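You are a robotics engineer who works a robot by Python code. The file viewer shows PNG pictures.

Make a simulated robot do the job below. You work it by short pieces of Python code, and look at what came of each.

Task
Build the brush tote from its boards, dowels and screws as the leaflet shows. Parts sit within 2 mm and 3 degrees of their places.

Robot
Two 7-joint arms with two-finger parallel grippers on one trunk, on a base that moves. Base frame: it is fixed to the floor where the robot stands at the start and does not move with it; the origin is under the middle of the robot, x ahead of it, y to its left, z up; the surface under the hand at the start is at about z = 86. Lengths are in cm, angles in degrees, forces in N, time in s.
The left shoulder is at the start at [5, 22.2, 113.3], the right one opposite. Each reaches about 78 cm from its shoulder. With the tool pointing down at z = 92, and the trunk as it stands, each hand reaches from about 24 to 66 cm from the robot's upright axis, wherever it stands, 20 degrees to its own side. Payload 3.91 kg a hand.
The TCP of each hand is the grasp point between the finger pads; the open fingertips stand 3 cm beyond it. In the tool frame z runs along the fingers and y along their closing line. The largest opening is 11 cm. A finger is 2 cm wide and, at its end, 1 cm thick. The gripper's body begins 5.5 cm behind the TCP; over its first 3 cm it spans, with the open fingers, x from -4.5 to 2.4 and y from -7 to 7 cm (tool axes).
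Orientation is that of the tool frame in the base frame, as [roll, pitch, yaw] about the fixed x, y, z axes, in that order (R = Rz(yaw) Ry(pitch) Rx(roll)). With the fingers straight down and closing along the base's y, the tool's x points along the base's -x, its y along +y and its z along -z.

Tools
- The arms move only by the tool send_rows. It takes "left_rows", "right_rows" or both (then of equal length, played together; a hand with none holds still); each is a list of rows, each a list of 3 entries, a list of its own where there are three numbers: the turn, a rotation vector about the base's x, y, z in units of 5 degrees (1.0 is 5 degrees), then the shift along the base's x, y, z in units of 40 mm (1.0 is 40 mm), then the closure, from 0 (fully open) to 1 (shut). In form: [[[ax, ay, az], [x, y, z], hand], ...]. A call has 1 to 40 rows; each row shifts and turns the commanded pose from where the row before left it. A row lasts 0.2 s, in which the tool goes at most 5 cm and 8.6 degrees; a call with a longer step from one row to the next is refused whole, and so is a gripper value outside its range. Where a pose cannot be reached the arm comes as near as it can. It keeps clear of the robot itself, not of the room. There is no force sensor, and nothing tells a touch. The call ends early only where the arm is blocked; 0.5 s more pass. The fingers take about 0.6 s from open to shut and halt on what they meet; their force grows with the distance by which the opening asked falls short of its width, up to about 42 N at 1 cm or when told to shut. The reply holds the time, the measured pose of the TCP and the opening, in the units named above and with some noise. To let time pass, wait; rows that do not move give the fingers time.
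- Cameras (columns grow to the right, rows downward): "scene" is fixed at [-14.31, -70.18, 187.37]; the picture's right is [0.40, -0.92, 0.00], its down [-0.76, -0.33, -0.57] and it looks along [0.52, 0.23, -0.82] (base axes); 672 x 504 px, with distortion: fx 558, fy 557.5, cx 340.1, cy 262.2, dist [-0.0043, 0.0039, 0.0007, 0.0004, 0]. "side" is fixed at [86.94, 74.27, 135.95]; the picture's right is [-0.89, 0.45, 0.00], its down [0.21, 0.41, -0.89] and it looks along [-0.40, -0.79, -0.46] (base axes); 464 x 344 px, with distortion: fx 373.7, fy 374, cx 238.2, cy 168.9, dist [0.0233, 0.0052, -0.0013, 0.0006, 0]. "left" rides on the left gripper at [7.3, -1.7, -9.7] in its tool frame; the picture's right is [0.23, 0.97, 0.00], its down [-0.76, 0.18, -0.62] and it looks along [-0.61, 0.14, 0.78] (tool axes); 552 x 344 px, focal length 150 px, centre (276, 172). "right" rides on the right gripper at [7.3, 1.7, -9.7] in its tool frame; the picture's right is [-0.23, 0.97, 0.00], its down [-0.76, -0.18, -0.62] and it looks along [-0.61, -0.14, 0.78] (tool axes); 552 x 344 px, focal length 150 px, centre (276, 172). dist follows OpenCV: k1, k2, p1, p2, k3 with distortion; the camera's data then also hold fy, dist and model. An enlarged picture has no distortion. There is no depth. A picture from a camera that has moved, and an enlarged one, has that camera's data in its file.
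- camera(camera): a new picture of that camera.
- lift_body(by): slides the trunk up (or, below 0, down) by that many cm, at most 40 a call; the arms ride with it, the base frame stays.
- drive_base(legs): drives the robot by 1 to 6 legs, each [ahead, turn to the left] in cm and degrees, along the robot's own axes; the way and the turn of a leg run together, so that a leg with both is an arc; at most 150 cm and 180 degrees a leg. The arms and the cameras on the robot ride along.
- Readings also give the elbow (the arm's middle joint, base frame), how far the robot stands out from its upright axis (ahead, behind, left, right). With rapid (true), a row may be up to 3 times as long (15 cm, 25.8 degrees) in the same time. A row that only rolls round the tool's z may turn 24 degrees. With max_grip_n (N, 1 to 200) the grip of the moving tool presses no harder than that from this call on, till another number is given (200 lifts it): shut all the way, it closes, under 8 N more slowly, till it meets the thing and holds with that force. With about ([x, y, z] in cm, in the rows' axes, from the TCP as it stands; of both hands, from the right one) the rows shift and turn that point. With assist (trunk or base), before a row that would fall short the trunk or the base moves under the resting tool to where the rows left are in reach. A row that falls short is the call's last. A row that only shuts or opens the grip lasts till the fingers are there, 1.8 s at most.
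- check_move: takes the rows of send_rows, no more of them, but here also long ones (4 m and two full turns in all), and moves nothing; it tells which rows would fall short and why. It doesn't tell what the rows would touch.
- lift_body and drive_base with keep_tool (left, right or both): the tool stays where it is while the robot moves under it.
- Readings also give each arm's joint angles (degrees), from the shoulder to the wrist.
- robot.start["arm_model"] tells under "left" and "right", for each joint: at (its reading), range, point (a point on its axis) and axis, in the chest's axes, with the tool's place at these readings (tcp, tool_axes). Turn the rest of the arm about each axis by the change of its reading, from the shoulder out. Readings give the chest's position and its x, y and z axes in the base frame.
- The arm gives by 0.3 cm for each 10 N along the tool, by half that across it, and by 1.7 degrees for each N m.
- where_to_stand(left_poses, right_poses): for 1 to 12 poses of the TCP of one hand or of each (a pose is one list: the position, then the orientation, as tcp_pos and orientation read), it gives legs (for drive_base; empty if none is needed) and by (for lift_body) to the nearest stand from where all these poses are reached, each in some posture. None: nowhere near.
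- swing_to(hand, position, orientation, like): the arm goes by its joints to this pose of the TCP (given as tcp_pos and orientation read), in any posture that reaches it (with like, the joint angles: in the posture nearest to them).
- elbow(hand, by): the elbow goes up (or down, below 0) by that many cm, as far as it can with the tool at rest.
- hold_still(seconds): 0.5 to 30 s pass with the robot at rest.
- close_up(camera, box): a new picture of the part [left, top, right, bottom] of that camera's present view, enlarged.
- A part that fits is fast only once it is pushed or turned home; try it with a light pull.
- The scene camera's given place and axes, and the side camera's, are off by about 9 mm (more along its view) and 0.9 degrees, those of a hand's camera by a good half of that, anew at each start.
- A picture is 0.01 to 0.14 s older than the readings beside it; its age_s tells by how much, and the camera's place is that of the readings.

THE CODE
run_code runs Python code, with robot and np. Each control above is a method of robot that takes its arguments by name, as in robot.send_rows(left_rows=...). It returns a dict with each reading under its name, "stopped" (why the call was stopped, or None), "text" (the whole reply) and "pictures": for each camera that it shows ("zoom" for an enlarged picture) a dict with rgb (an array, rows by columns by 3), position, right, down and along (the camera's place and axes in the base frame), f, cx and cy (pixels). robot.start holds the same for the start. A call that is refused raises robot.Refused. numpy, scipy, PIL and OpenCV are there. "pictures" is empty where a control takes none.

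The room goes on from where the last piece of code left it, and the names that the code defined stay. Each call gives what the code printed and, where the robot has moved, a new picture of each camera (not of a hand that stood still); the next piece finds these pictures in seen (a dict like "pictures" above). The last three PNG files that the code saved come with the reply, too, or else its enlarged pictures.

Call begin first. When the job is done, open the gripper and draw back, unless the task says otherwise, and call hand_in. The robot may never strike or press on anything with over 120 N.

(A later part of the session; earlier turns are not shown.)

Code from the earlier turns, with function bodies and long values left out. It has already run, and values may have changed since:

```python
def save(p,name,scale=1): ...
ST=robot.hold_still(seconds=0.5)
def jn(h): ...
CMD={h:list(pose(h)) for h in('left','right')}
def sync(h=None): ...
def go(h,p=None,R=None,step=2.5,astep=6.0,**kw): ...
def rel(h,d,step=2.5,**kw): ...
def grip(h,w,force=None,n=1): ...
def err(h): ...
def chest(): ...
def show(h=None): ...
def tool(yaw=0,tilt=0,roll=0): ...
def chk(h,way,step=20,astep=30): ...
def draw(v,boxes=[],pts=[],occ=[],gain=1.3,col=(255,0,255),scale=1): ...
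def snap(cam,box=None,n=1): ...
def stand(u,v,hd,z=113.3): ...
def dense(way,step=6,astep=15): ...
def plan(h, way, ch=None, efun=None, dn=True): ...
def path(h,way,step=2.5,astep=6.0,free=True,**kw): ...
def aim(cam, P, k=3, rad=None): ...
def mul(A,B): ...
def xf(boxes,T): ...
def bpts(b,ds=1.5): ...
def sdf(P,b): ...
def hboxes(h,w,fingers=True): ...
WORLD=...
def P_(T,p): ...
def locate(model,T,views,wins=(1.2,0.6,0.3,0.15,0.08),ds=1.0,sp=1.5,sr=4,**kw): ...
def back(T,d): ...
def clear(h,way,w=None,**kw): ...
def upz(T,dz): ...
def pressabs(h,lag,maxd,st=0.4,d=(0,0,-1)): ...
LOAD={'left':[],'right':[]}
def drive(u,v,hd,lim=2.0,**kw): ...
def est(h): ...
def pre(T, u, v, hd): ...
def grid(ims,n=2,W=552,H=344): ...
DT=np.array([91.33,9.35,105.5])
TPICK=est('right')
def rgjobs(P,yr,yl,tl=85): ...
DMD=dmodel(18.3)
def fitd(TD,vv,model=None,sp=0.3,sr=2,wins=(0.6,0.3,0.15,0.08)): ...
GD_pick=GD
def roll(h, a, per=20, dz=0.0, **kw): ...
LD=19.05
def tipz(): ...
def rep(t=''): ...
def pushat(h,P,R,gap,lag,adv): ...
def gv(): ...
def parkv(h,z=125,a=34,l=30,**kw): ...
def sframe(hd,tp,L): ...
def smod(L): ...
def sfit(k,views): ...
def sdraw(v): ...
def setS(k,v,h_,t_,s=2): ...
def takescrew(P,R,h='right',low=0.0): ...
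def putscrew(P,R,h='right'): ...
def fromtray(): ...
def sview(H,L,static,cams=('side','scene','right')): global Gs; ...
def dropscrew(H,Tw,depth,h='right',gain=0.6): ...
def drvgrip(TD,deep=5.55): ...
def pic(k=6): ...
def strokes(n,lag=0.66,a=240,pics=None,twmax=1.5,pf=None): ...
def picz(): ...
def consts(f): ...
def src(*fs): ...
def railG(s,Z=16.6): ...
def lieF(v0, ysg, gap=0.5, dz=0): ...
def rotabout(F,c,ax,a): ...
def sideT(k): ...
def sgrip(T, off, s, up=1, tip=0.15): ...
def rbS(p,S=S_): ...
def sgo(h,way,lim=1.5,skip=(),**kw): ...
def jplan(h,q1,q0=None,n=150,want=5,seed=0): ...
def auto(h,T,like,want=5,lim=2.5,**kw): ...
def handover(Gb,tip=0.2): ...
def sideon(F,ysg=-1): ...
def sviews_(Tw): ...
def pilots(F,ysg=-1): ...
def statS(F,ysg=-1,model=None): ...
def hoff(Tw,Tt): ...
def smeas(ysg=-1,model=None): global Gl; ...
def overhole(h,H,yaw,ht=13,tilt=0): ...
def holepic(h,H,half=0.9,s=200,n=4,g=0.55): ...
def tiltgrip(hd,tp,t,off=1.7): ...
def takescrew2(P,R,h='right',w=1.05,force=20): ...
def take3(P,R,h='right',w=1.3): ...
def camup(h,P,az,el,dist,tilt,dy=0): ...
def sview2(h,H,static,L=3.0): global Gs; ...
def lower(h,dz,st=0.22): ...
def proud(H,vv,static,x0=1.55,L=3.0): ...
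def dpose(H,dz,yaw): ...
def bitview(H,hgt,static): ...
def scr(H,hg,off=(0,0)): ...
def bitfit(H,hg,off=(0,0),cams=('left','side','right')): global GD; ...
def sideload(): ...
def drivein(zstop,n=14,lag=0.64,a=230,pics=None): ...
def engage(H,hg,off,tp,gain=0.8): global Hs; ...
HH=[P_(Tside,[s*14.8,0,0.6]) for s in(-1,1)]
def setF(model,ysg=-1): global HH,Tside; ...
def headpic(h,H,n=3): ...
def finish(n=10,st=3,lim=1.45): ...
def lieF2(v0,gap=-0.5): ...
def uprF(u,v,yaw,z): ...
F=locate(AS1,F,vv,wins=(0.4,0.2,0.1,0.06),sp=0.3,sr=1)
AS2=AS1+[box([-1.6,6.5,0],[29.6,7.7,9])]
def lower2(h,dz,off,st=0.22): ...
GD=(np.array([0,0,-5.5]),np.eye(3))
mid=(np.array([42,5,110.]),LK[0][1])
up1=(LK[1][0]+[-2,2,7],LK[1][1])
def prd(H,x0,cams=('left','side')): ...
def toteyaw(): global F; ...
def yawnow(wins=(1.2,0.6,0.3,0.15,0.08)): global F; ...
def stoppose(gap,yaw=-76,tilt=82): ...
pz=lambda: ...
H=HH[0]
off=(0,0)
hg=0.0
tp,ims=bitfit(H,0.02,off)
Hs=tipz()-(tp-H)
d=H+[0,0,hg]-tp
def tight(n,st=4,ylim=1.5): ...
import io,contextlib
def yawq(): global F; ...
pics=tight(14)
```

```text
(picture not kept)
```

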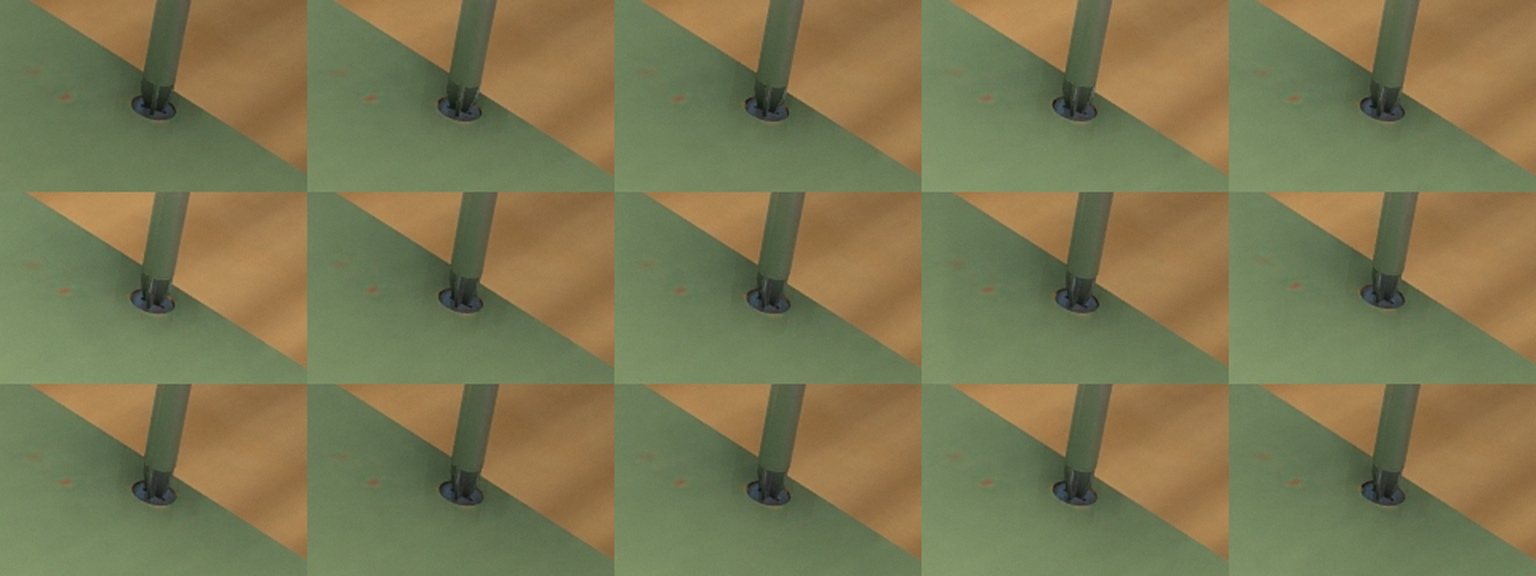

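```python
roll('right',-6,per=6)
rel('right',[0,0,1.0],step=0.3,free=False,tol=3,check=False); rel('right',[0,0,2.6],step=0.5,free=False); show('right'); sync('right')
y,vv=yawq(); H=HH[0]; print(y,F[0])
save(grid([pic(),headpic('left',H),headpic('right',H)]),'t.png')
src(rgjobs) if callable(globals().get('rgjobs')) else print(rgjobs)
print(TPICK, GD_pick, DT, LD)
```

```text
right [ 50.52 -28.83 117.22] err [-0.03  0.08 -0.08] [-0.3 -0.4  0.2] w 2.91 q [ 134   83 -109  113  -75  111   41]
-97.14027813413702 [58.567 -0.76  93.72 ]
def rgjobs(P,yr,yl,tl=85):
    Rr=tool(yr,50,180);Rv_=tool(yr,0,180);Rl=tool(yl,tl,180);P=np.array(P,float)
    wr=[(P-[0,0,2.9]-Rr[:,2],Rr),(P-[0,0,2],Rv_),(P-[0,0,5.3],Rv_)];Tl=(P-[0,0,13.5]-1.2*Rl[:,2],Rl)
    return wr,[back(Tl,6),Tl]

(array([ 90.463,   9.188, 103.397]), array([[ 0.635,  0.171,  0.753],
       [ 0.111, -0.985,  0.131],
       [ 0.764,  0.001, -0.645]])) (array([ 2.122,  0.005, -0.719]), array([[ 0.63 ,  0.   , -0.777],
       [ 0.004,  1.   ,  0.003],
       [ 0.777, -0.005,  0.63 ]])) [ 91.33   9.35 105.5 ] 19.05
at 3640 s; pictures: scene, right, side, t.png
```

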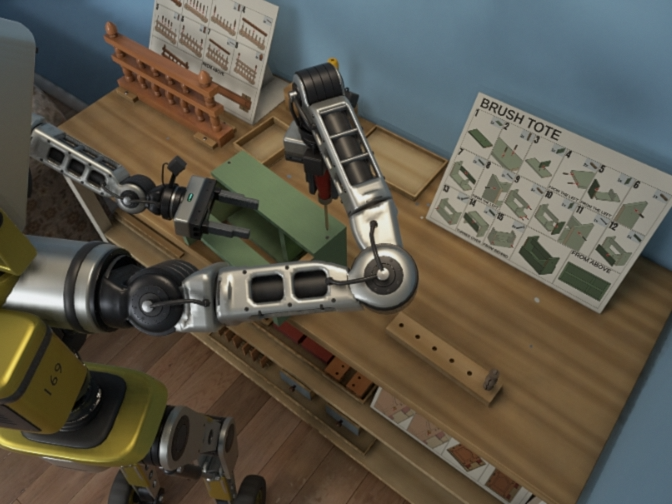

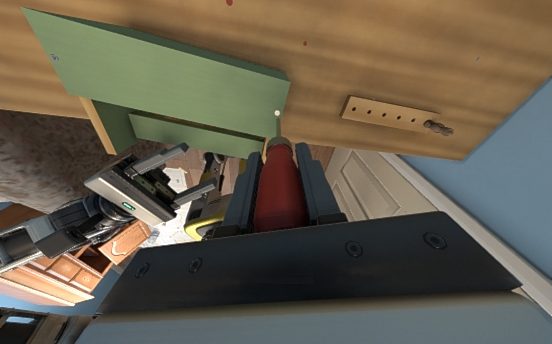

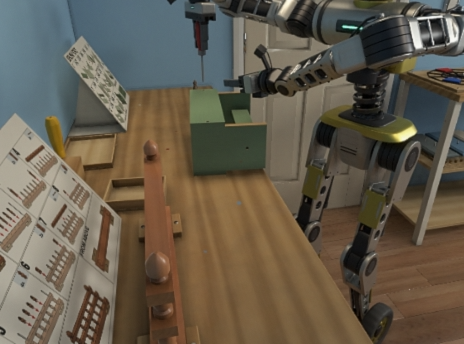

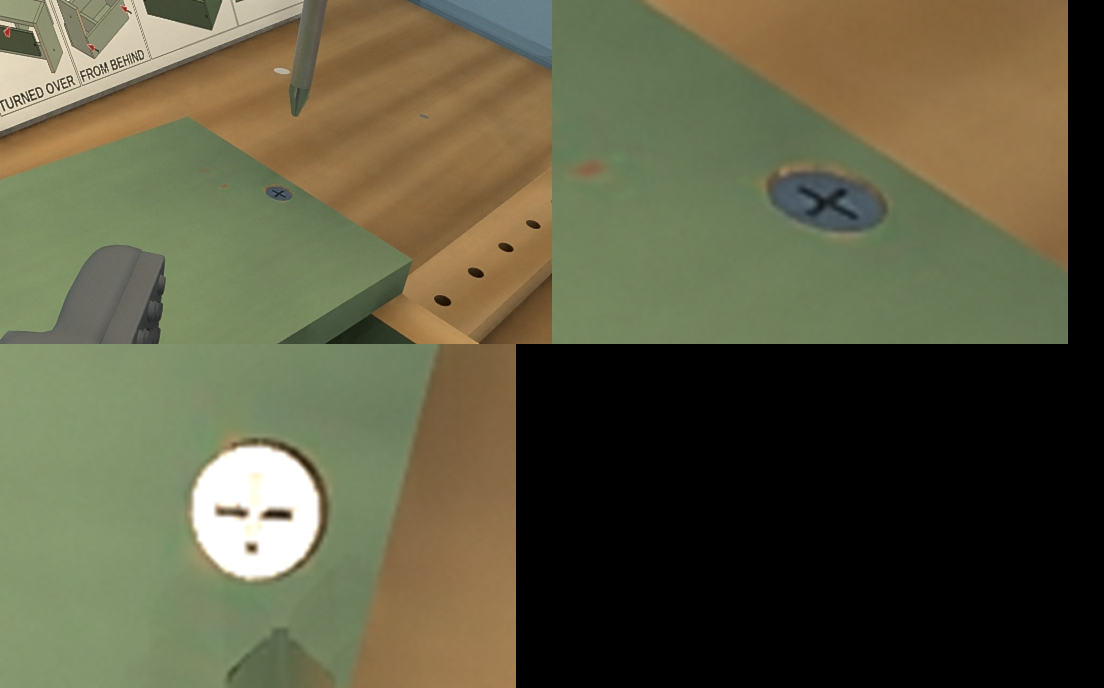

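```python
for k in ('wall','block','yel','leaf2','leaf2b','leaf2c','rack','sbox'): print(k,np.round(WORLD[k][0],1),np.round(WORLD[k][2],1))
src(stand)
ret=[upz(TPICK,9),TPICK]
for z in (112,116,120,124,128): print('ret',z,plan('right',[upz(back(TPICK,0),9),TPICK],stand(7.7,-11.5,58,z)))
for P,yr,yl in (([49,22,115],45,-3),([49,22,112],45,-10),([50,20,112],35,-15),([50,20,115],30,-20),([48,18,115],30,-20)):
    wr,wl=rgjobs(P,yr,yl)
    for z in (116,120,124):
        print(P,yr,yl,z,plan('right',wr[::-1],stand(7.7,-11.5,58,z))[:2],plan('left',wl,stand(7.7,-11.5,58,z))[:2])
```

```text
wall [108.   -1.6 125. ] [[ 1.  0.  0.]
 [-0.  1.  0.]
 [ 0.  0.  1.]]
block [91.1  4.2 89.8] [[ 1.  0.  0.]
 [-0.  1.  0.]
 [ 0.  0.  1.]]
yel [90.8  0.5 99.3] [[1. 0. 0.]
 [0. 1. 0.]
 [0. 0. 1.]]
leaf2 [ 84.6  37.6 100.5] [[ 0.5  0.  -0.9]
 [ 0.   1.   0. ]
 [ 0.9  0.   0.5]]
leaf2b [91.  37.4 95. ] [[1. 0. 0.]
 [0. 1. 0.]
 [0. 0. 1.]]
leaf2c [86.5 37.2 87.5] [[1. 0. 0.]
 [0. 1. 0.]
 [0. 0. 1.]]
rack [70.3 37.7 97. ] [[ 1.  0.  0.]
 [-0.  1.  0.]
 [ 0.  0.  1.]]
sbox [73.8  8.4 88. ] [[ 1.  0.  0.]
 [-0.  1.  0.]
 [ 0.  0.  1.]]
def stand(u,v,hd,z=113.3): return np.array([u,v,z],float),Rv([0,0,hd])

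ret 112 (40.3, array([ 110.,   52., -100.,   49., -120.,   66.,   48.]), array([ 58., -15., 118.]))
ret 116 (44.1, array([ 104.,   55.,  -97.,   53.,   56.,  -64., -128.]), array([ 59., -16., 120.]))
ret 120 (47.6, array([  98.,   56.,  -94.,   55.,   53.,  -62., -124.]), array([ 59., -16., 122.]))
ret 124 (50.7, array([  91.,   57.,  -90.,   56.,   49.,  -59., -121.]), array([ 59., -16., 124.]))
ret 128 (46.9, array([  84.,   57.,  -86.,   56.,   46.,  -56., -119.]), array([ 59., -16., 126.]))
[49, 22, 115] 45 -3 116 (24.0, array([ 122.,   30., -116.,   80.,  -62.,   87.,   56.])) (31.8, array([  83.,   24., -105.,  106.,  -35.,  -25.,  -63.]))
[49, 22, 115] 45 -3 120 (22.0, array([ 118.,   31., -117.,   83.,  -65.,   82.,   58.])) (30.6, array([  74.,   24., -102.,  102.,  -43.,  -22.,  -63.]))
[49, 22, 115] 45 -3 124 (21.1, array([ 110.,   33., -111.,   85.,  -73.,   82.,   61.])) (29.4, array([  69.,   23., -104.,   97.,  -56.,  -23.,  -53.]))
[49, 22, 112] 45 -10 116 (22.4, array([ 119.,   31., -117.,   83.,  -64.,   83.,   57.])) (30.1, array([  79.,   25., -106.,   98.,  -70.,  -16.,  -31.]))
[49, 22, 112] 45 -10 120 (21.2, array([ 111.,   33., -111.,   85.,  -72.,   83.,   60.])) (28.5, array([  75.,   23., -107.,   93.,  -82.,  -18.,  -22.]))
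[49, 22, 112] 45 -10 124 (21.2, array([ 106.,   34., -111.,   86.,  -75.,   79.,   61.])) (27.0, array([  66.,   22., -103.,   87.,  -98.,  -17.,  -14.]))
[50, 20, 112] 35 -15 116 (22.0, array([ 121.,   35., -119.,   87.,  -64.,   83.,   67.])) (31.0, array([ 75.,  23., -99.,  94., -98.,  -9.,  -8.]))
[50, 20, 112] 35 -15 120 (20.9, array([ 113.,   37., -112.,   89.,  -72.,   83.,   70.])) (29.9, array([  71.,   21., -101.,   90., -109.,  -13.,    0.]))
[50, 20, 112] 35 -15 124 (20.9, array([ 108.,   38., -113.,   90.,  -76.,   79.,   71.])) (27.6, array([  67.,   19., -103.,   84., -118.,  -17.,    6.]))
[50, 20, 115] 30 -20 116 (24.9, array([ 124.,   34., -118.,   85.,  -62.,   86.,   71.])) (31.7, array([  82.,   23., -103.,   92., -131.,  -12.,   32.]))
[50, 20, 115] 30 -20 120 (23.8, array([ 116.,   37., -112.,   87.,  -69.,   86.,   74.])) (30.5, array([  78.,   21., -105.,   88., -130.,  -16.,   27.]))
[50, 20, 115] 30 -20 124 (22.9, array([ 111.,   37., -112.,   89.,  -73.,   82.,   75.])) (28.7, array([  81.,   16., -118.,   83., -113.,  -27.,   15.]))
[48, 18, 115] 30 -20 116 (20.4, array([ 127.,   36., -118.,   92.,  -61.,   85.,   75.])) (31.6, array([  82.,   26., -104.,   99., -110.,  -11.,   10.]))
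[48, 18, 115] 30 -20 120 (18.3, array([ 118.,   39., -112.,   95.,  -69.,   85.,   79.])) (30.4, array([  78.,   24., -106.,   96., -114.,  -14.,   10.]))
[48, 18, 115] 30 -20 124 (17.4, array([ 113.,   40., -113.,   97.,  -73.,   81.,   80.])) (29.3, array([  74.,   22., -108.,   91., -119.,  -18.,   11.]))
at 3640 s; pictures: none, as the robot has not moved
```

```python
a=snap('scene',[425,85,672,215]); b=snap('scene',[425,180,672,315])
save(a.rgb,'t.png',1.8); save(b.rgb,'u.png',1.8)
```

```text
at 3640 s; pictures: t.png, u.png
```

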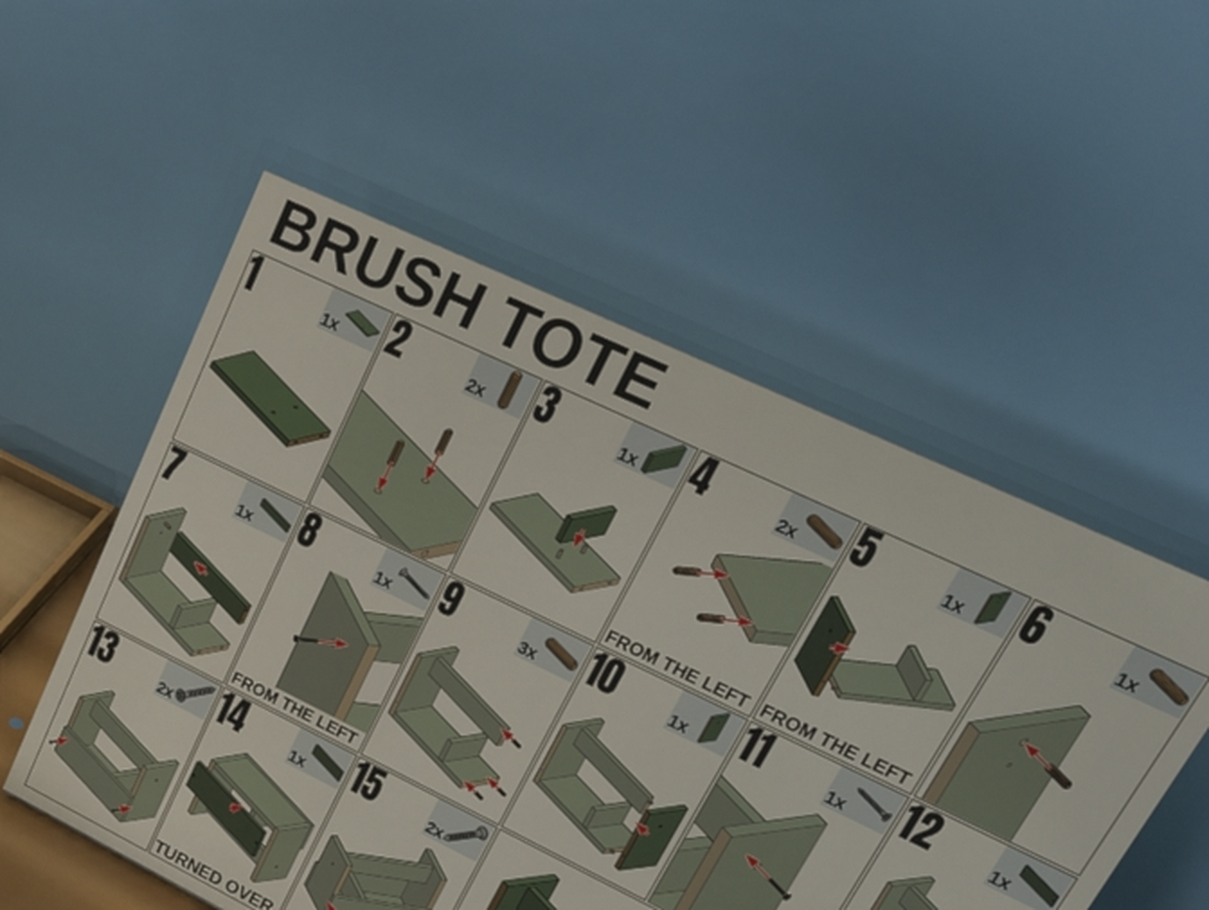

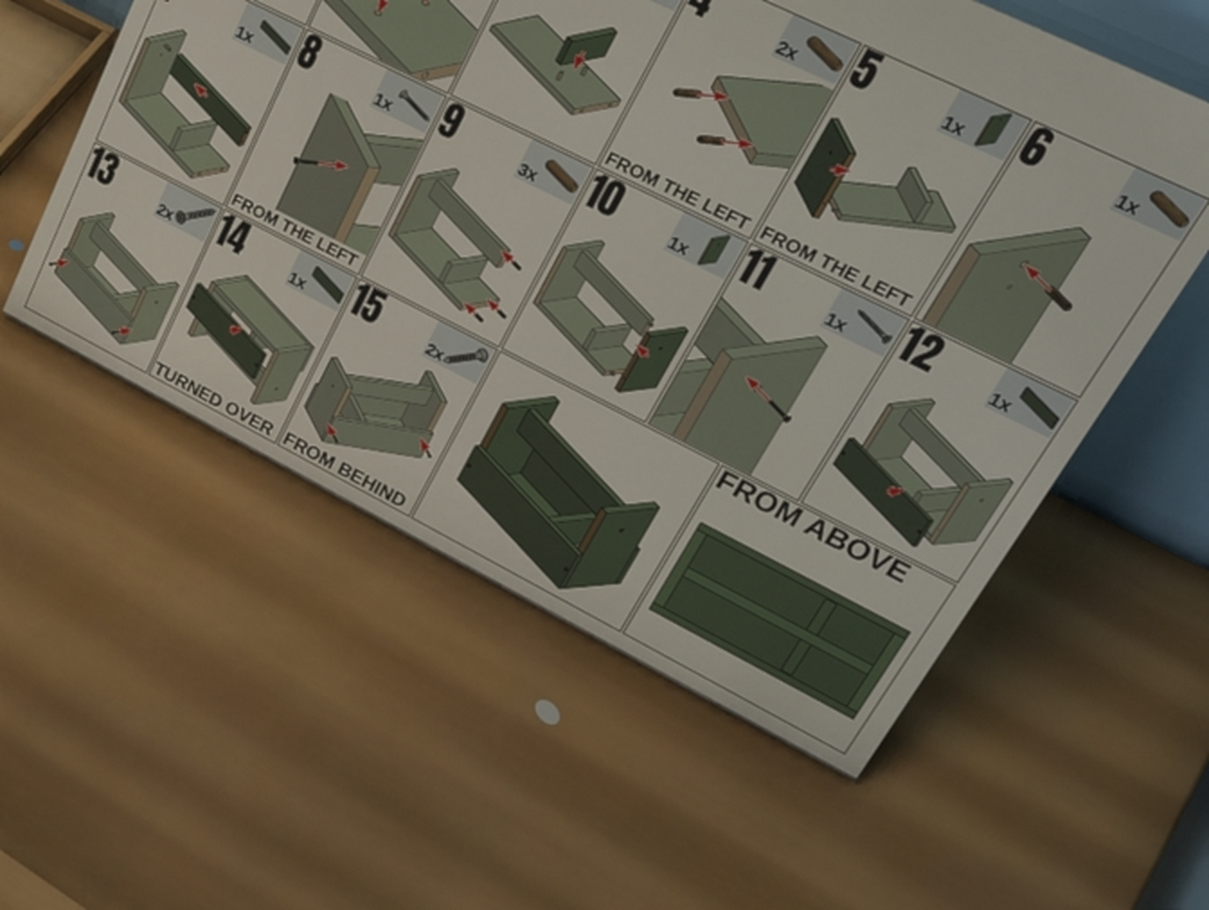

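```python
sgo('left',[mid,up1],lim=2)
S0=P_(F,[-1.6,0,15.0]); S1=P_(F,[29.6,0,15.0])
T1=camup('left',S0,128,38,19,55)
print(T1[0],chk('left',[T1]),clear('left',[CMD['left'],T1]))
save(grid([draw(aim('side',S0,6),gain=1.6),draw(aim('scene',S1,6),gain=1.6)]),'t.png',1.3)
```

```text
left [ 44.68  13.79 110.34] err [-0.05 -0.04  0.02] [ 0.1 -0.1  0.2] w 6.03 q [ 54  34 -54  87 -44  54 -74]
[35.815 10.343 94.349] every row is in reach 3.792359578053854
at 3643 s; pictures: scene, left, side, t.png
```

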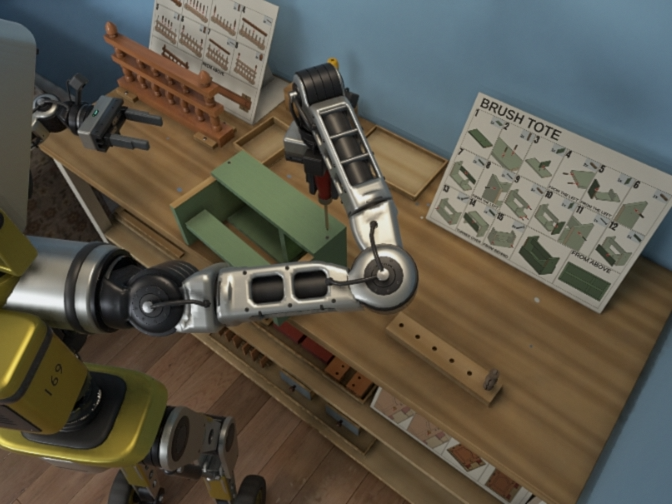

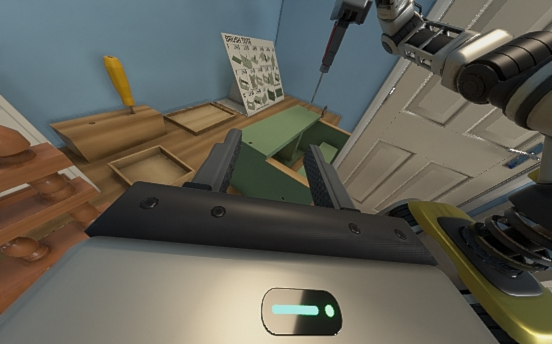

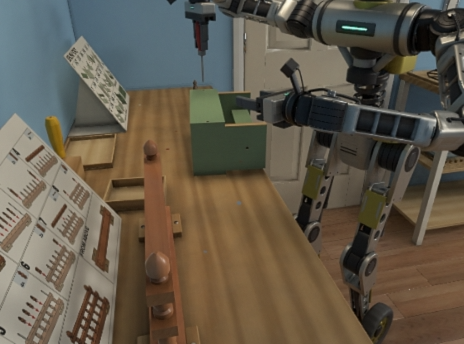

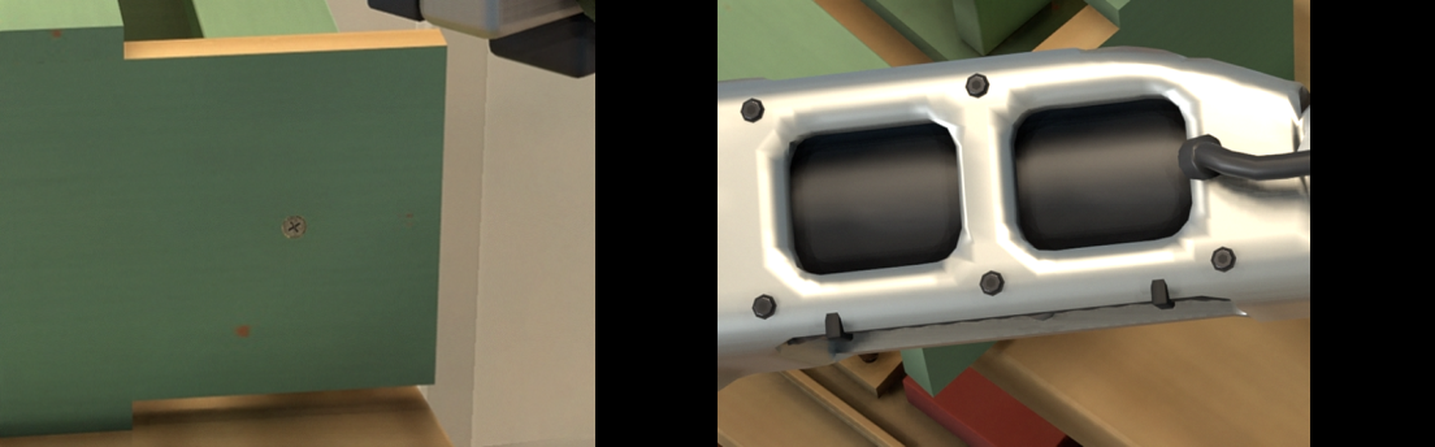

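```python
T1=camup('left',S0,125,50,22,40)
print(T1[0],chk('left',[T1]),clear('left',[CMD['left'],T1]))
sgo('left',[T1],lim=2)
go('right',*dpose(HH[0],7,28))
T2=(np.array([S1[0]+1,S1[1]-9,122.]),tool(45,0,180))
print(chk('right',[T2]))
sgo('right',[T2],lim=2)
save(grid([headpic('left',S0),headpic('right',S1),draw(aim('left',S0,4),gain=1.6),draw(aim('right',S1,4),gain=1.6)]),'t.png')
```

```text
[34.982 12.532 98.852] every row is in reach 5.860076405939324
left [34.94 12.5  98.9 ] err [-0.03 -0.02  0.03] [ 0.2 -0.  -0.2] w 6.03 q [ 71  48 -85 117 -94  50 -19]
right hand would fall short: row 1 (row 1: joint 1, 6 at its end (1 is at the shoulder); short by 9.9 cm and 13.0 degrees; another posture of the arm reaches the last pose; with assist the robot looks for a place from which the rows are in reach)
Traceback (most recent call last):
  File "code421", line 7, in <module>
    sgo('right',[T2],lim=2)
    ~~~^^^^^^^^^^^^^^^^^^^^
  File "code278", line 7, in sgo
    path(h,way,**kw); show(h)
    ~~~~^^^^^^^^^^^^
  File "code26", line 81, in path
    r=_path(h,way,step,astep,**kw)
  File "code22", line 6, in path
    if 'every row' not in t: raise RuntimeError(t)
                             ^^^^^^^^^^^^^^^^^^^^^
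RuntimeError: right hand would fall short: row 1, 2 (row 1: joint 1, 6 at its end (1 is at the shoulder); short by 3.6 cm and 5.0 degrees; another posture of the arm reaches the last pose; with assist the robot looks for a place from which the rows are in reach)
at 3646 s; pictures: scene, right, left, side
```

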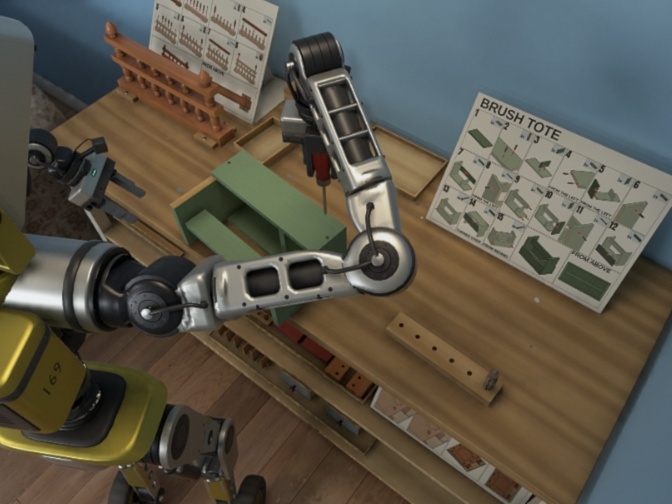

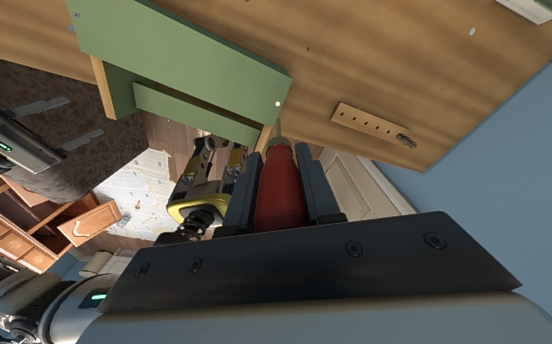

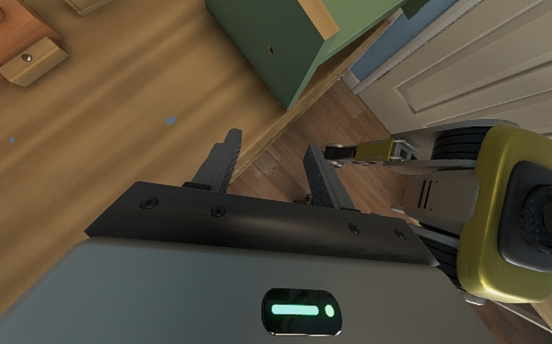

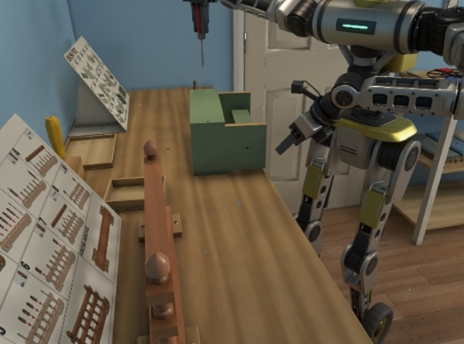

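```python
T2=(np.array([56,-42,117.]),tool(0,0,180))
t=chk('right',[T2]); print(t)
if 'every row' in t: sgo('right',[T2],lim=2)
save(grid([headpic('left',S0),headpic('right',S1),draw(aim('left',S0,4),gain=1.6),draw(aim('right',S1,4),gain=1.6)]),'t.png')
```

```text
right hand would fall short: row 1 (row 1: joint 1, 6 at its end (1 is at the shoulder); short by 7.3 cm and 13.0 degrees; another posture of the arm reaches the last pose; with assist the robot looks for a place from which the rows are in reach)
at 3646 s; pictures: scene, side, t.png
```

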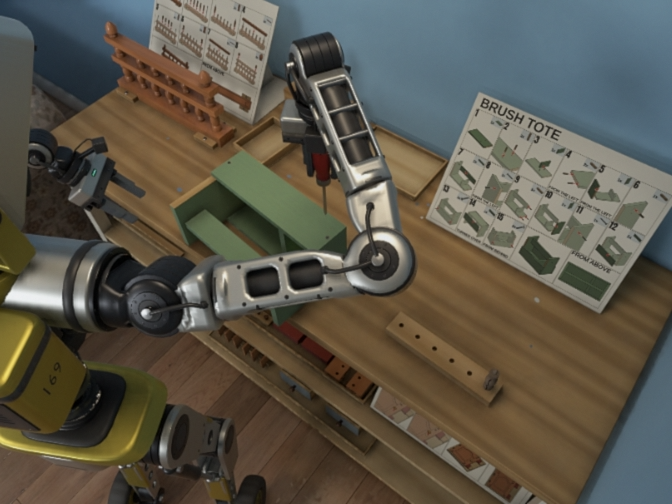

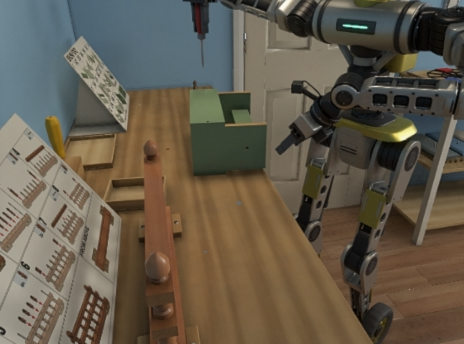

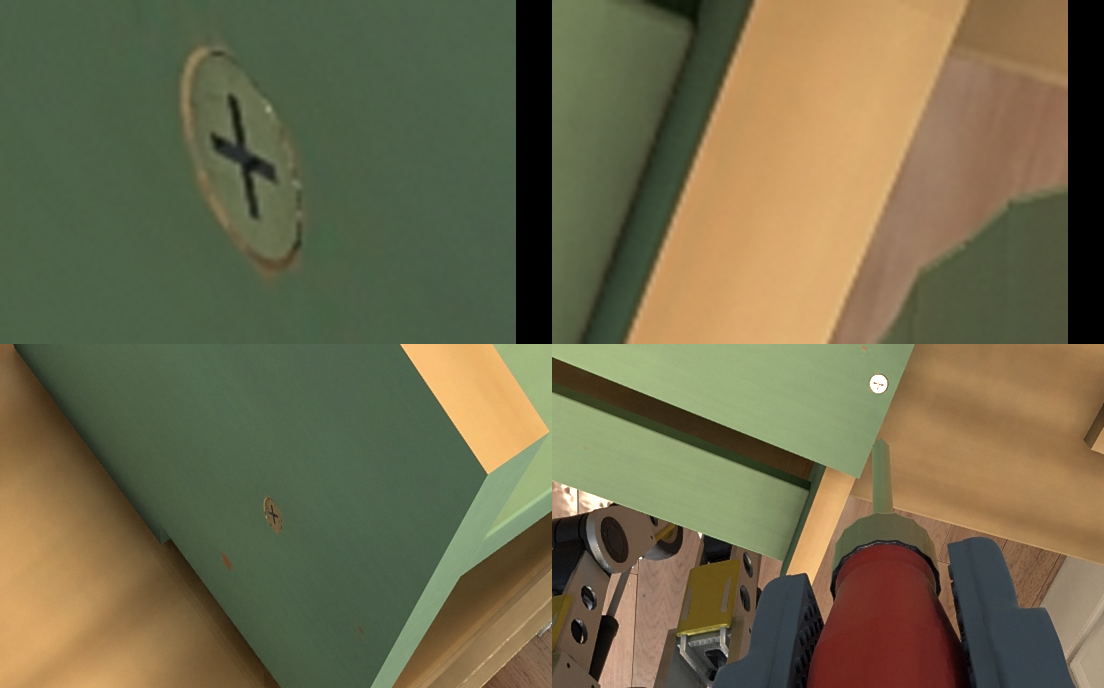

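```python
SD=(7.7,-11.5,58)
P=np.array([49,22,112.]); wr,wl=rgjobs(P,45,-5)
Tl0=pre(upz(back(wl[1],12),6),*SD); Tr0=pre(upz(wr[2],18),*SD)
print(Tl0[0],Tr0[0])
go('left',*upz(back(CMD['left'],6),8))
sgo('right',[dpose(HH[1],11,28)],lim=2)
save(grid([headpic('scene',S1),draw(aim('scene',S1,6),gain=1.6)]),'t.png')
print(chk('right',[Tr0]), clear('right',[CMD['right'],Tr0],load=LOAD['right']))
```

```text
[ 44.106   5.803 105.65 ] [ 54.891  -1.721 124.7  ]
right [ 54.24   0.48 126.03] err [ 0.03 -0.08  0.01] [ 0.1  0.1 -0. ] w 2.91 q [ 128   22 -110   65  -57  101   40]
every row is in reach 9.729999999999993
at 3651 s; pictures: scene, right, left, side, t.png
```

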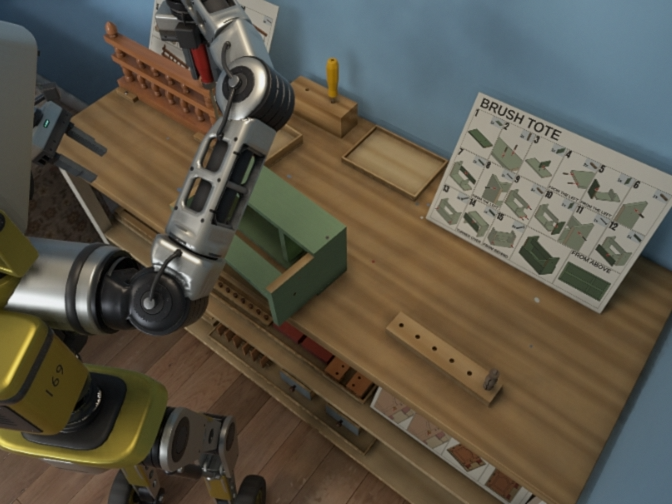

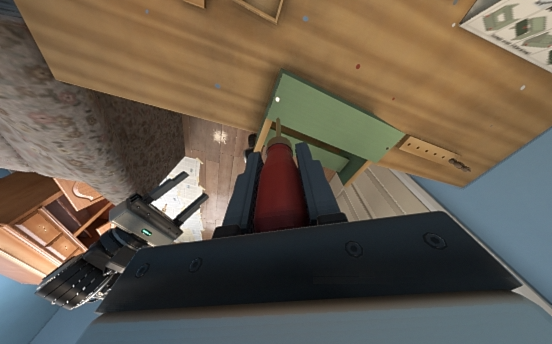

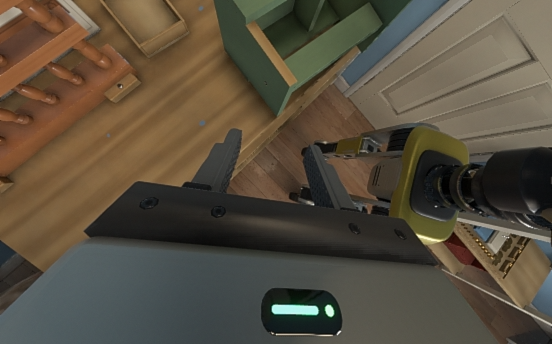

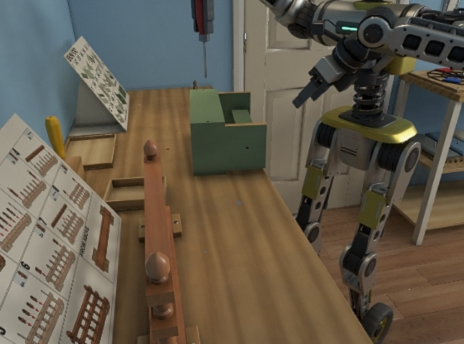

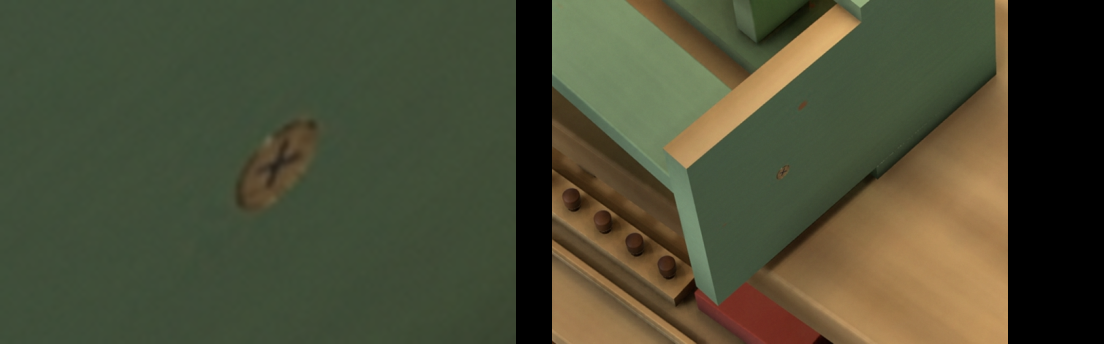

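```python
go('left',*upz(CMD['left'],8)); show('left')
drive(*SD); show('left'); show('right'); print(chest()[0])
print(chk('right',[upz(wr[2],10),wr[2]]), clear('right',[CMD['right'],upz(wr[2],10),wr[2]],load=LOAD['right']))
print(chk('left',[upz(back(wl[1],10),8),wl[0],wl[1]]), clear('left',[CMD['left'],upz(back(wl[1],10),8),wl[0],wl[1]]))
```

```text
left [ 32.64  15.6  119.58] err [-0.1  -0.02  0.07] [ 0.  -0.  -0.2] w 6.03 q [ 92  51 -67 116 -67  73 -16]
base [  7.9 -11.   57.6] ([[0.0, -42.0], [5.0, 0.0], [0.0, 72.0]], np.float64(11.0), 'base')
left [ 21.43  25.72 119.52] err [0. 0. 0.] [0. 0. 0.] w 6.03 q [ 92  52 -67 116 -67  73 -16]
right [ 47.64  23.28 126.01] err [0. 0. 0.] [0. 0. 0.] w 2.91 q [ 128   22 -110   65  -57  101   40]
[  8.092 -11.46  121.69 ]
every row is in reach 7.130000000000017
every row is in reach 8.581067334996469
at 3658 s; pictures: scene, right, left, side
```

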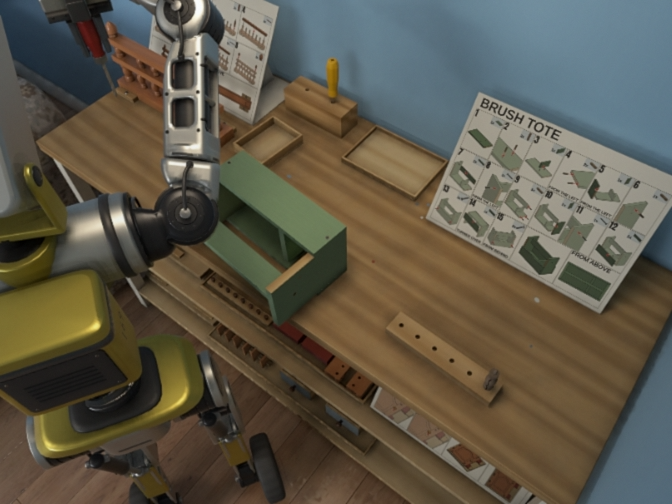

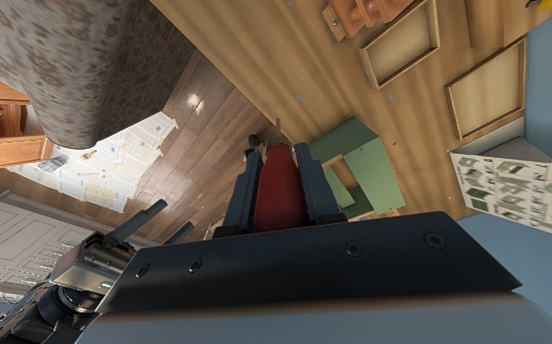

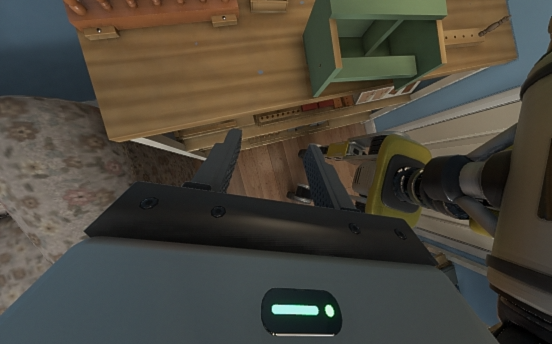

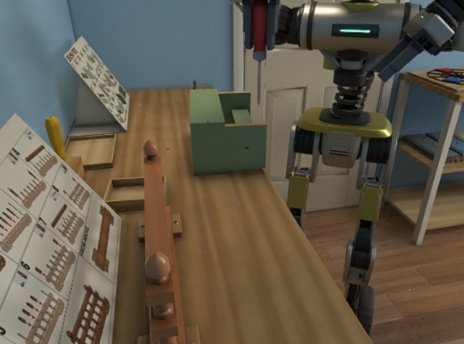

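```python
def hh(Tr,Tl,wr_=6.5,wl_=0.6):
    A=np.vstack([bpts(b) for b in xf(hboxes('right',wr_),Tr)])
    return min(sdf(A,b).min() for b in xf(hboxes('left',wl_),Tl))
for yr,yl in ((45,-5),(55,-5),(55,-12),(60,-15),(45,-15),(35,-25),(70,-10)):
    wr,wl=rgjobs(P,yr,yl)
    print(yr,yl,[round(hh(T,wl[1]),1) for T in dense(wr)[::2]], chk('left',[upz(back(wl[1],10),8),wl[0],wl[1]])[:12], chk('right',wr[::-1]+[upz(wr[0],10)])[:12], plan('right',wr[::-1])[0], plan('left',wl)[:2])
```

```text
45 -5 [np.float64(0.6), np.float64(2.6), np.float64(4.3)] every row is every row is 21.0 (29.0, array([  69.,   24., -104.,   96.,  -64.,  -21.,  -45.]))
55 -5 [np.float64(2.0), np.float64(3.1), np.float64(3.9)] every row is every row is 18.7 (29.0, array([  69.,   24., -104.,   96.,  -64.,  -21.,  -45.]))
55 -12 [np.float64(2.8), np.float64(3.4), np.float64(3.8)] every row is every row is 18.7 (28.8, array([  68.,   24., -101.,   90., -104.,  -14.,   -7.]))
60 -15 [np.float64(3.3), np.float64(3.5), np.float64(3.7)] every row is every row is 18.1 (28.8, array([  73.,   23., -107.,   87., -115.,  -19.,    8.]))
45 -15 [np.float64(2.0), np.float64(3.1), np.float64(3.9)] every row is every row is 21.0 (28.8, array([  73.,   23., -107.,   87., -115.,  -19.,    8.]))
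35 -25 [np.float64(2.0), np.float64(3.1), np.float64(3.9)] every row is every row is 24.6 (28.7, array([  69.,   21.,  -98.,   76.,   13.,   27., -125.]))
70 -10 [np.float64(3.6), np.float64(3.6), np.float64(3.7)] every row is every row is 18.2 (27.7, array([  73.,   23., -108.,   92.,  -86.,  -20.,  -20.]))
at 3658 s; pictures: scene, side
```

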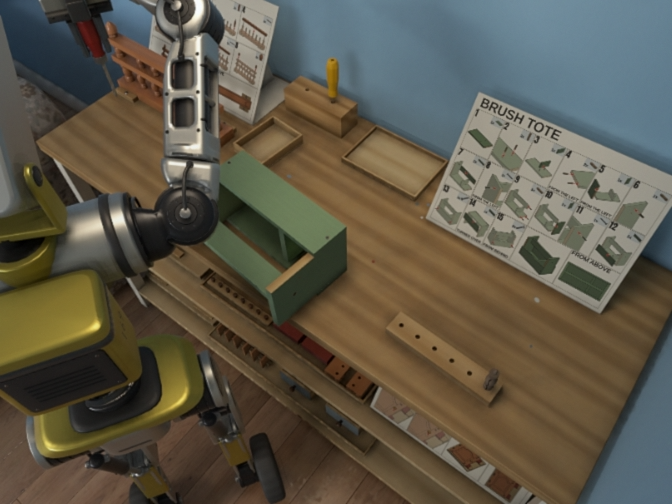

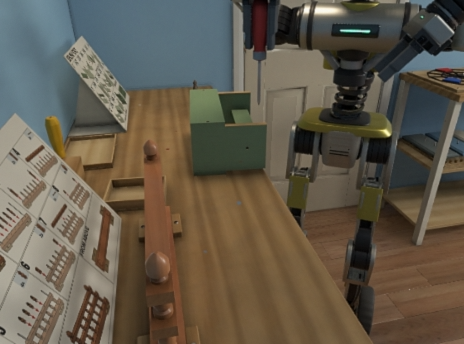

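```python
wr,wl=rgjobs(P,60,-12)
Tho=(P-[0,0,5.5],tool(72,0,180))
sgo('right',[upz(Tho,10),Tho],lim=2)
grip('left',4,n=2)
sgo('left',[upz(back(wl[1],12),8),wl[0]],lim=1.5)
TD=mul(est('right'),GD)
vv=[aim('left',P-[0,0,11],2.2),aim('side',P-[0,0,11],3)]
TD=fitd(TD,vv); print(TD[0],TD[1][:,2]); save(grid([draw(v,xf(DMD,TD),gain=1.4) for v in vv]),'t.png')
```

```text
right [ 48.97  22.1  106.38] err [-0.02  0.06 -0.07] [ 0.   0.1 -0.1] w 2.91 q [ 112   32 -116   86  -70   78   34]
left [41.93 23.41 99.1 ] err [-0.03 -0.05 -0.02] [ 0.   0.1 -0.1] w 4.04 q [ 41  21 -64  90 -77  15 -58]
fitd [-0.09 -0.12  0.    0.16  0.16] 197 0.016
[ 48.893  21.915 111.958] [-0.005  0.005 -1.   ]
at 3665 s; pictures: scene, right, left, side, t.png
```

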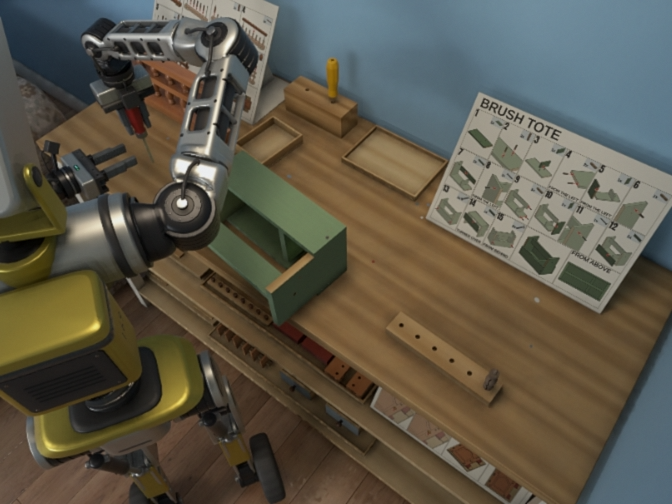

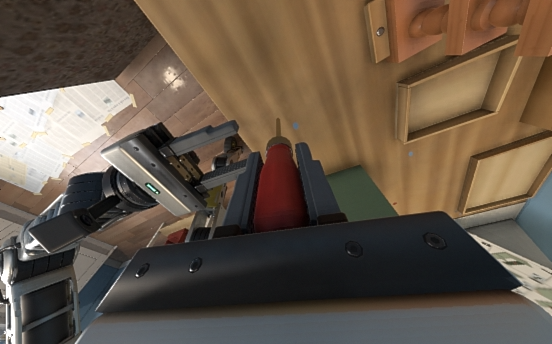

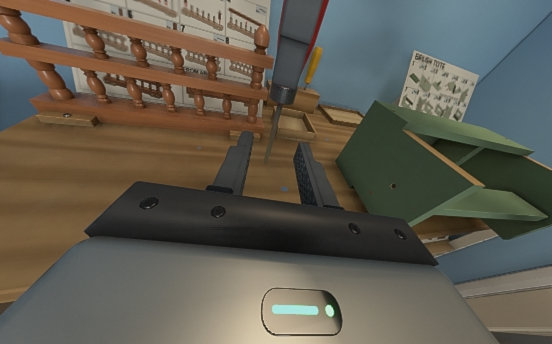

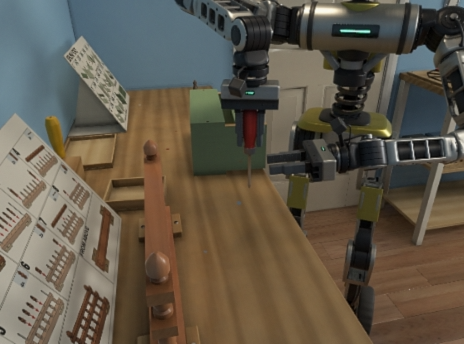

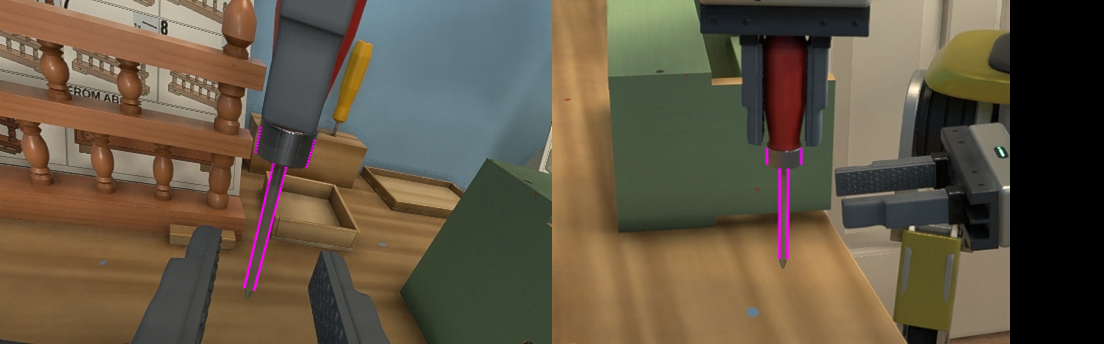

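```python
Rl=wl[1][1]; Ps=P_(TD,[0,0,13.1])
Tl=(Ps-1.0*Rl[:,2],Rl)
go('left',*back(Tl,2.5),step=1.5); go('left',*Tl,step=0.8); show('left')
grip('left',1.5,n=3); 
v=aim('left',Ps,2.5); im0=draw(v,gain=1.4)
grip('left',0,force=200,n=4); show('left'); show('right')
save(grid([im0,draw(aim('left',Ps,2.5),gain=1.4),draw(aim('side',Ps+[0,0,3],3),gain=1.4),draw(aim('scene',Ps+[0,0,3],5),gain=1.4)]),'t.png')
```

```text
left [47.95 22.24 98.9 ] err [ 0.08  0.04 -0.04] [ 0.   0.1 -0.1] w 4.04 q [ 44  10 -64  78 -77  15 -60]
left [47.82 22.26 98.97] err [-0.06  0.06  0.03] [ 0.2 -0.3 -0.2] w 0.43 q [ 44   9 -64  78 -77  15 -61]
right [ 48.98  22.04 106.46] err [-0.01  0.    0.01] [ 0.1  0.1 -0.1] w 2.91 q [ 112   32 -116   86  -70   78   34]
at 3670 s; pictures: scene, left, side, t.png
```

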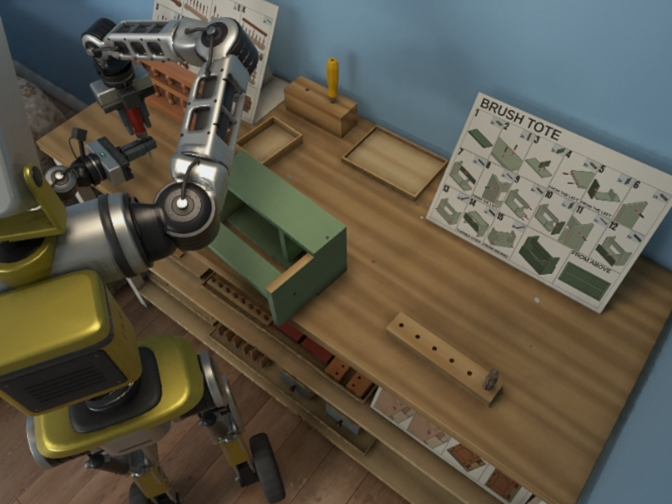

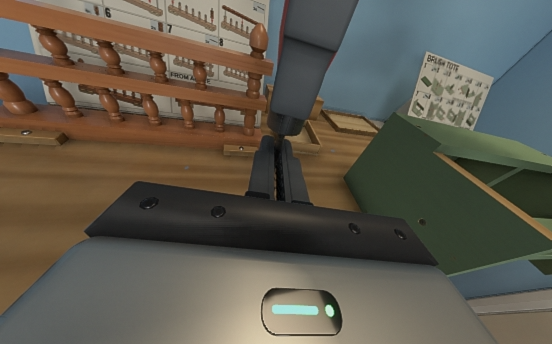

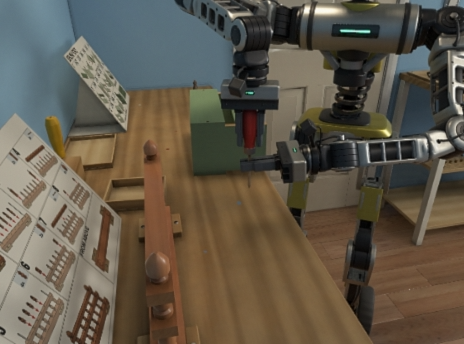

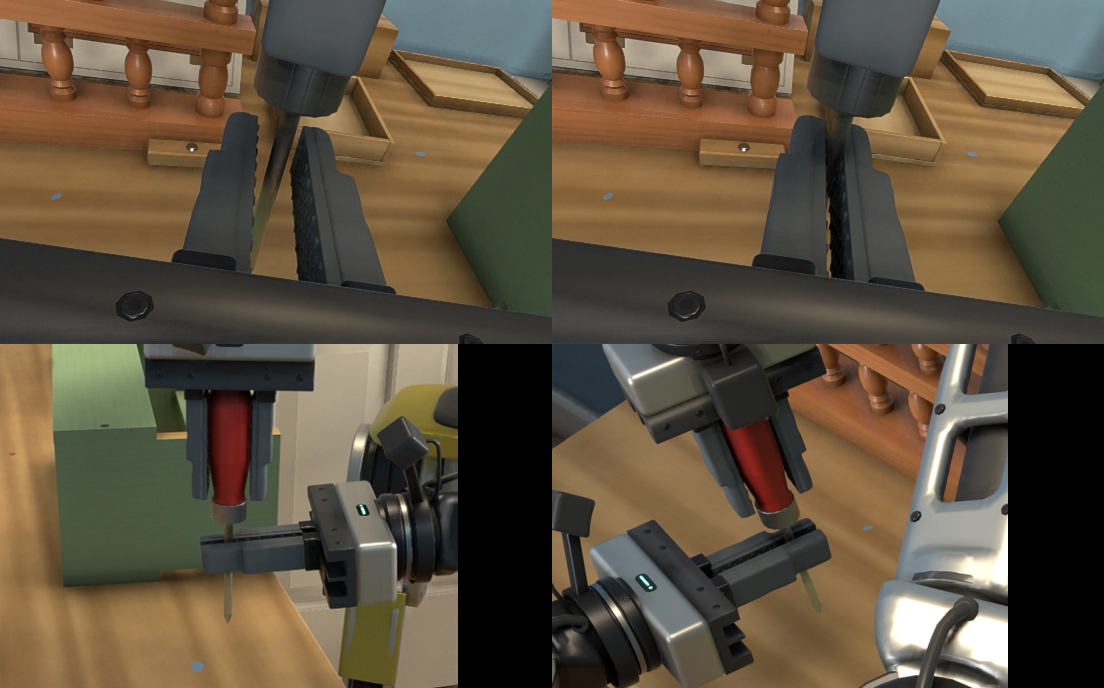

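```python
grip('right',3.6,n=3); grip('right',5.6,n=2); LOAD['right']=[]
rel('right',[0,0,3.5],step=1.2)
vv=[aim('scene',P-[0,0,9],5),aim('side',P-[0,0,9],3)]
TD=fitd(TD,vv); print(TD[0],TD[1][:,2])
wr,wl=rgjobs(TD[0],60,-12)
go('right',*wr[1]); 
Tq=back(wr[0],2)
print(hh(wr[0],CMD['left'],5.6),hh(Tq,CMD['left'],5.6))
path('right',[Tq],step=1.5,astep=6); show('right')
save(grid([draw(v,xf(DMD,TD),gain=1.4) for v in vv]+[draw(aim('right',P-[0,0,4],1.5),xf(DMD,TD),gain=1.4),draw(aim('side',P-[0,0,5],3),xf(DMD,TD),gain=1.4)]),'t.png')
```

```text
fitd [ 0.04 -0.16 -0.01  1.4  -0.29] 123 0.013
[ 48.93   21.759 111.953] [-0.     0.029 -1.   ]
3.3629272079445713 3.622892071135269
right [ 47.77  19.68 111.06] err [-0.01 -0.08  0.06] [ 0.  -0.3 -0.1] w 5.63 q [ 124   47 -124  130 -132   64   95]
at 3677 s; pictures: scene, right, side, t.png
```

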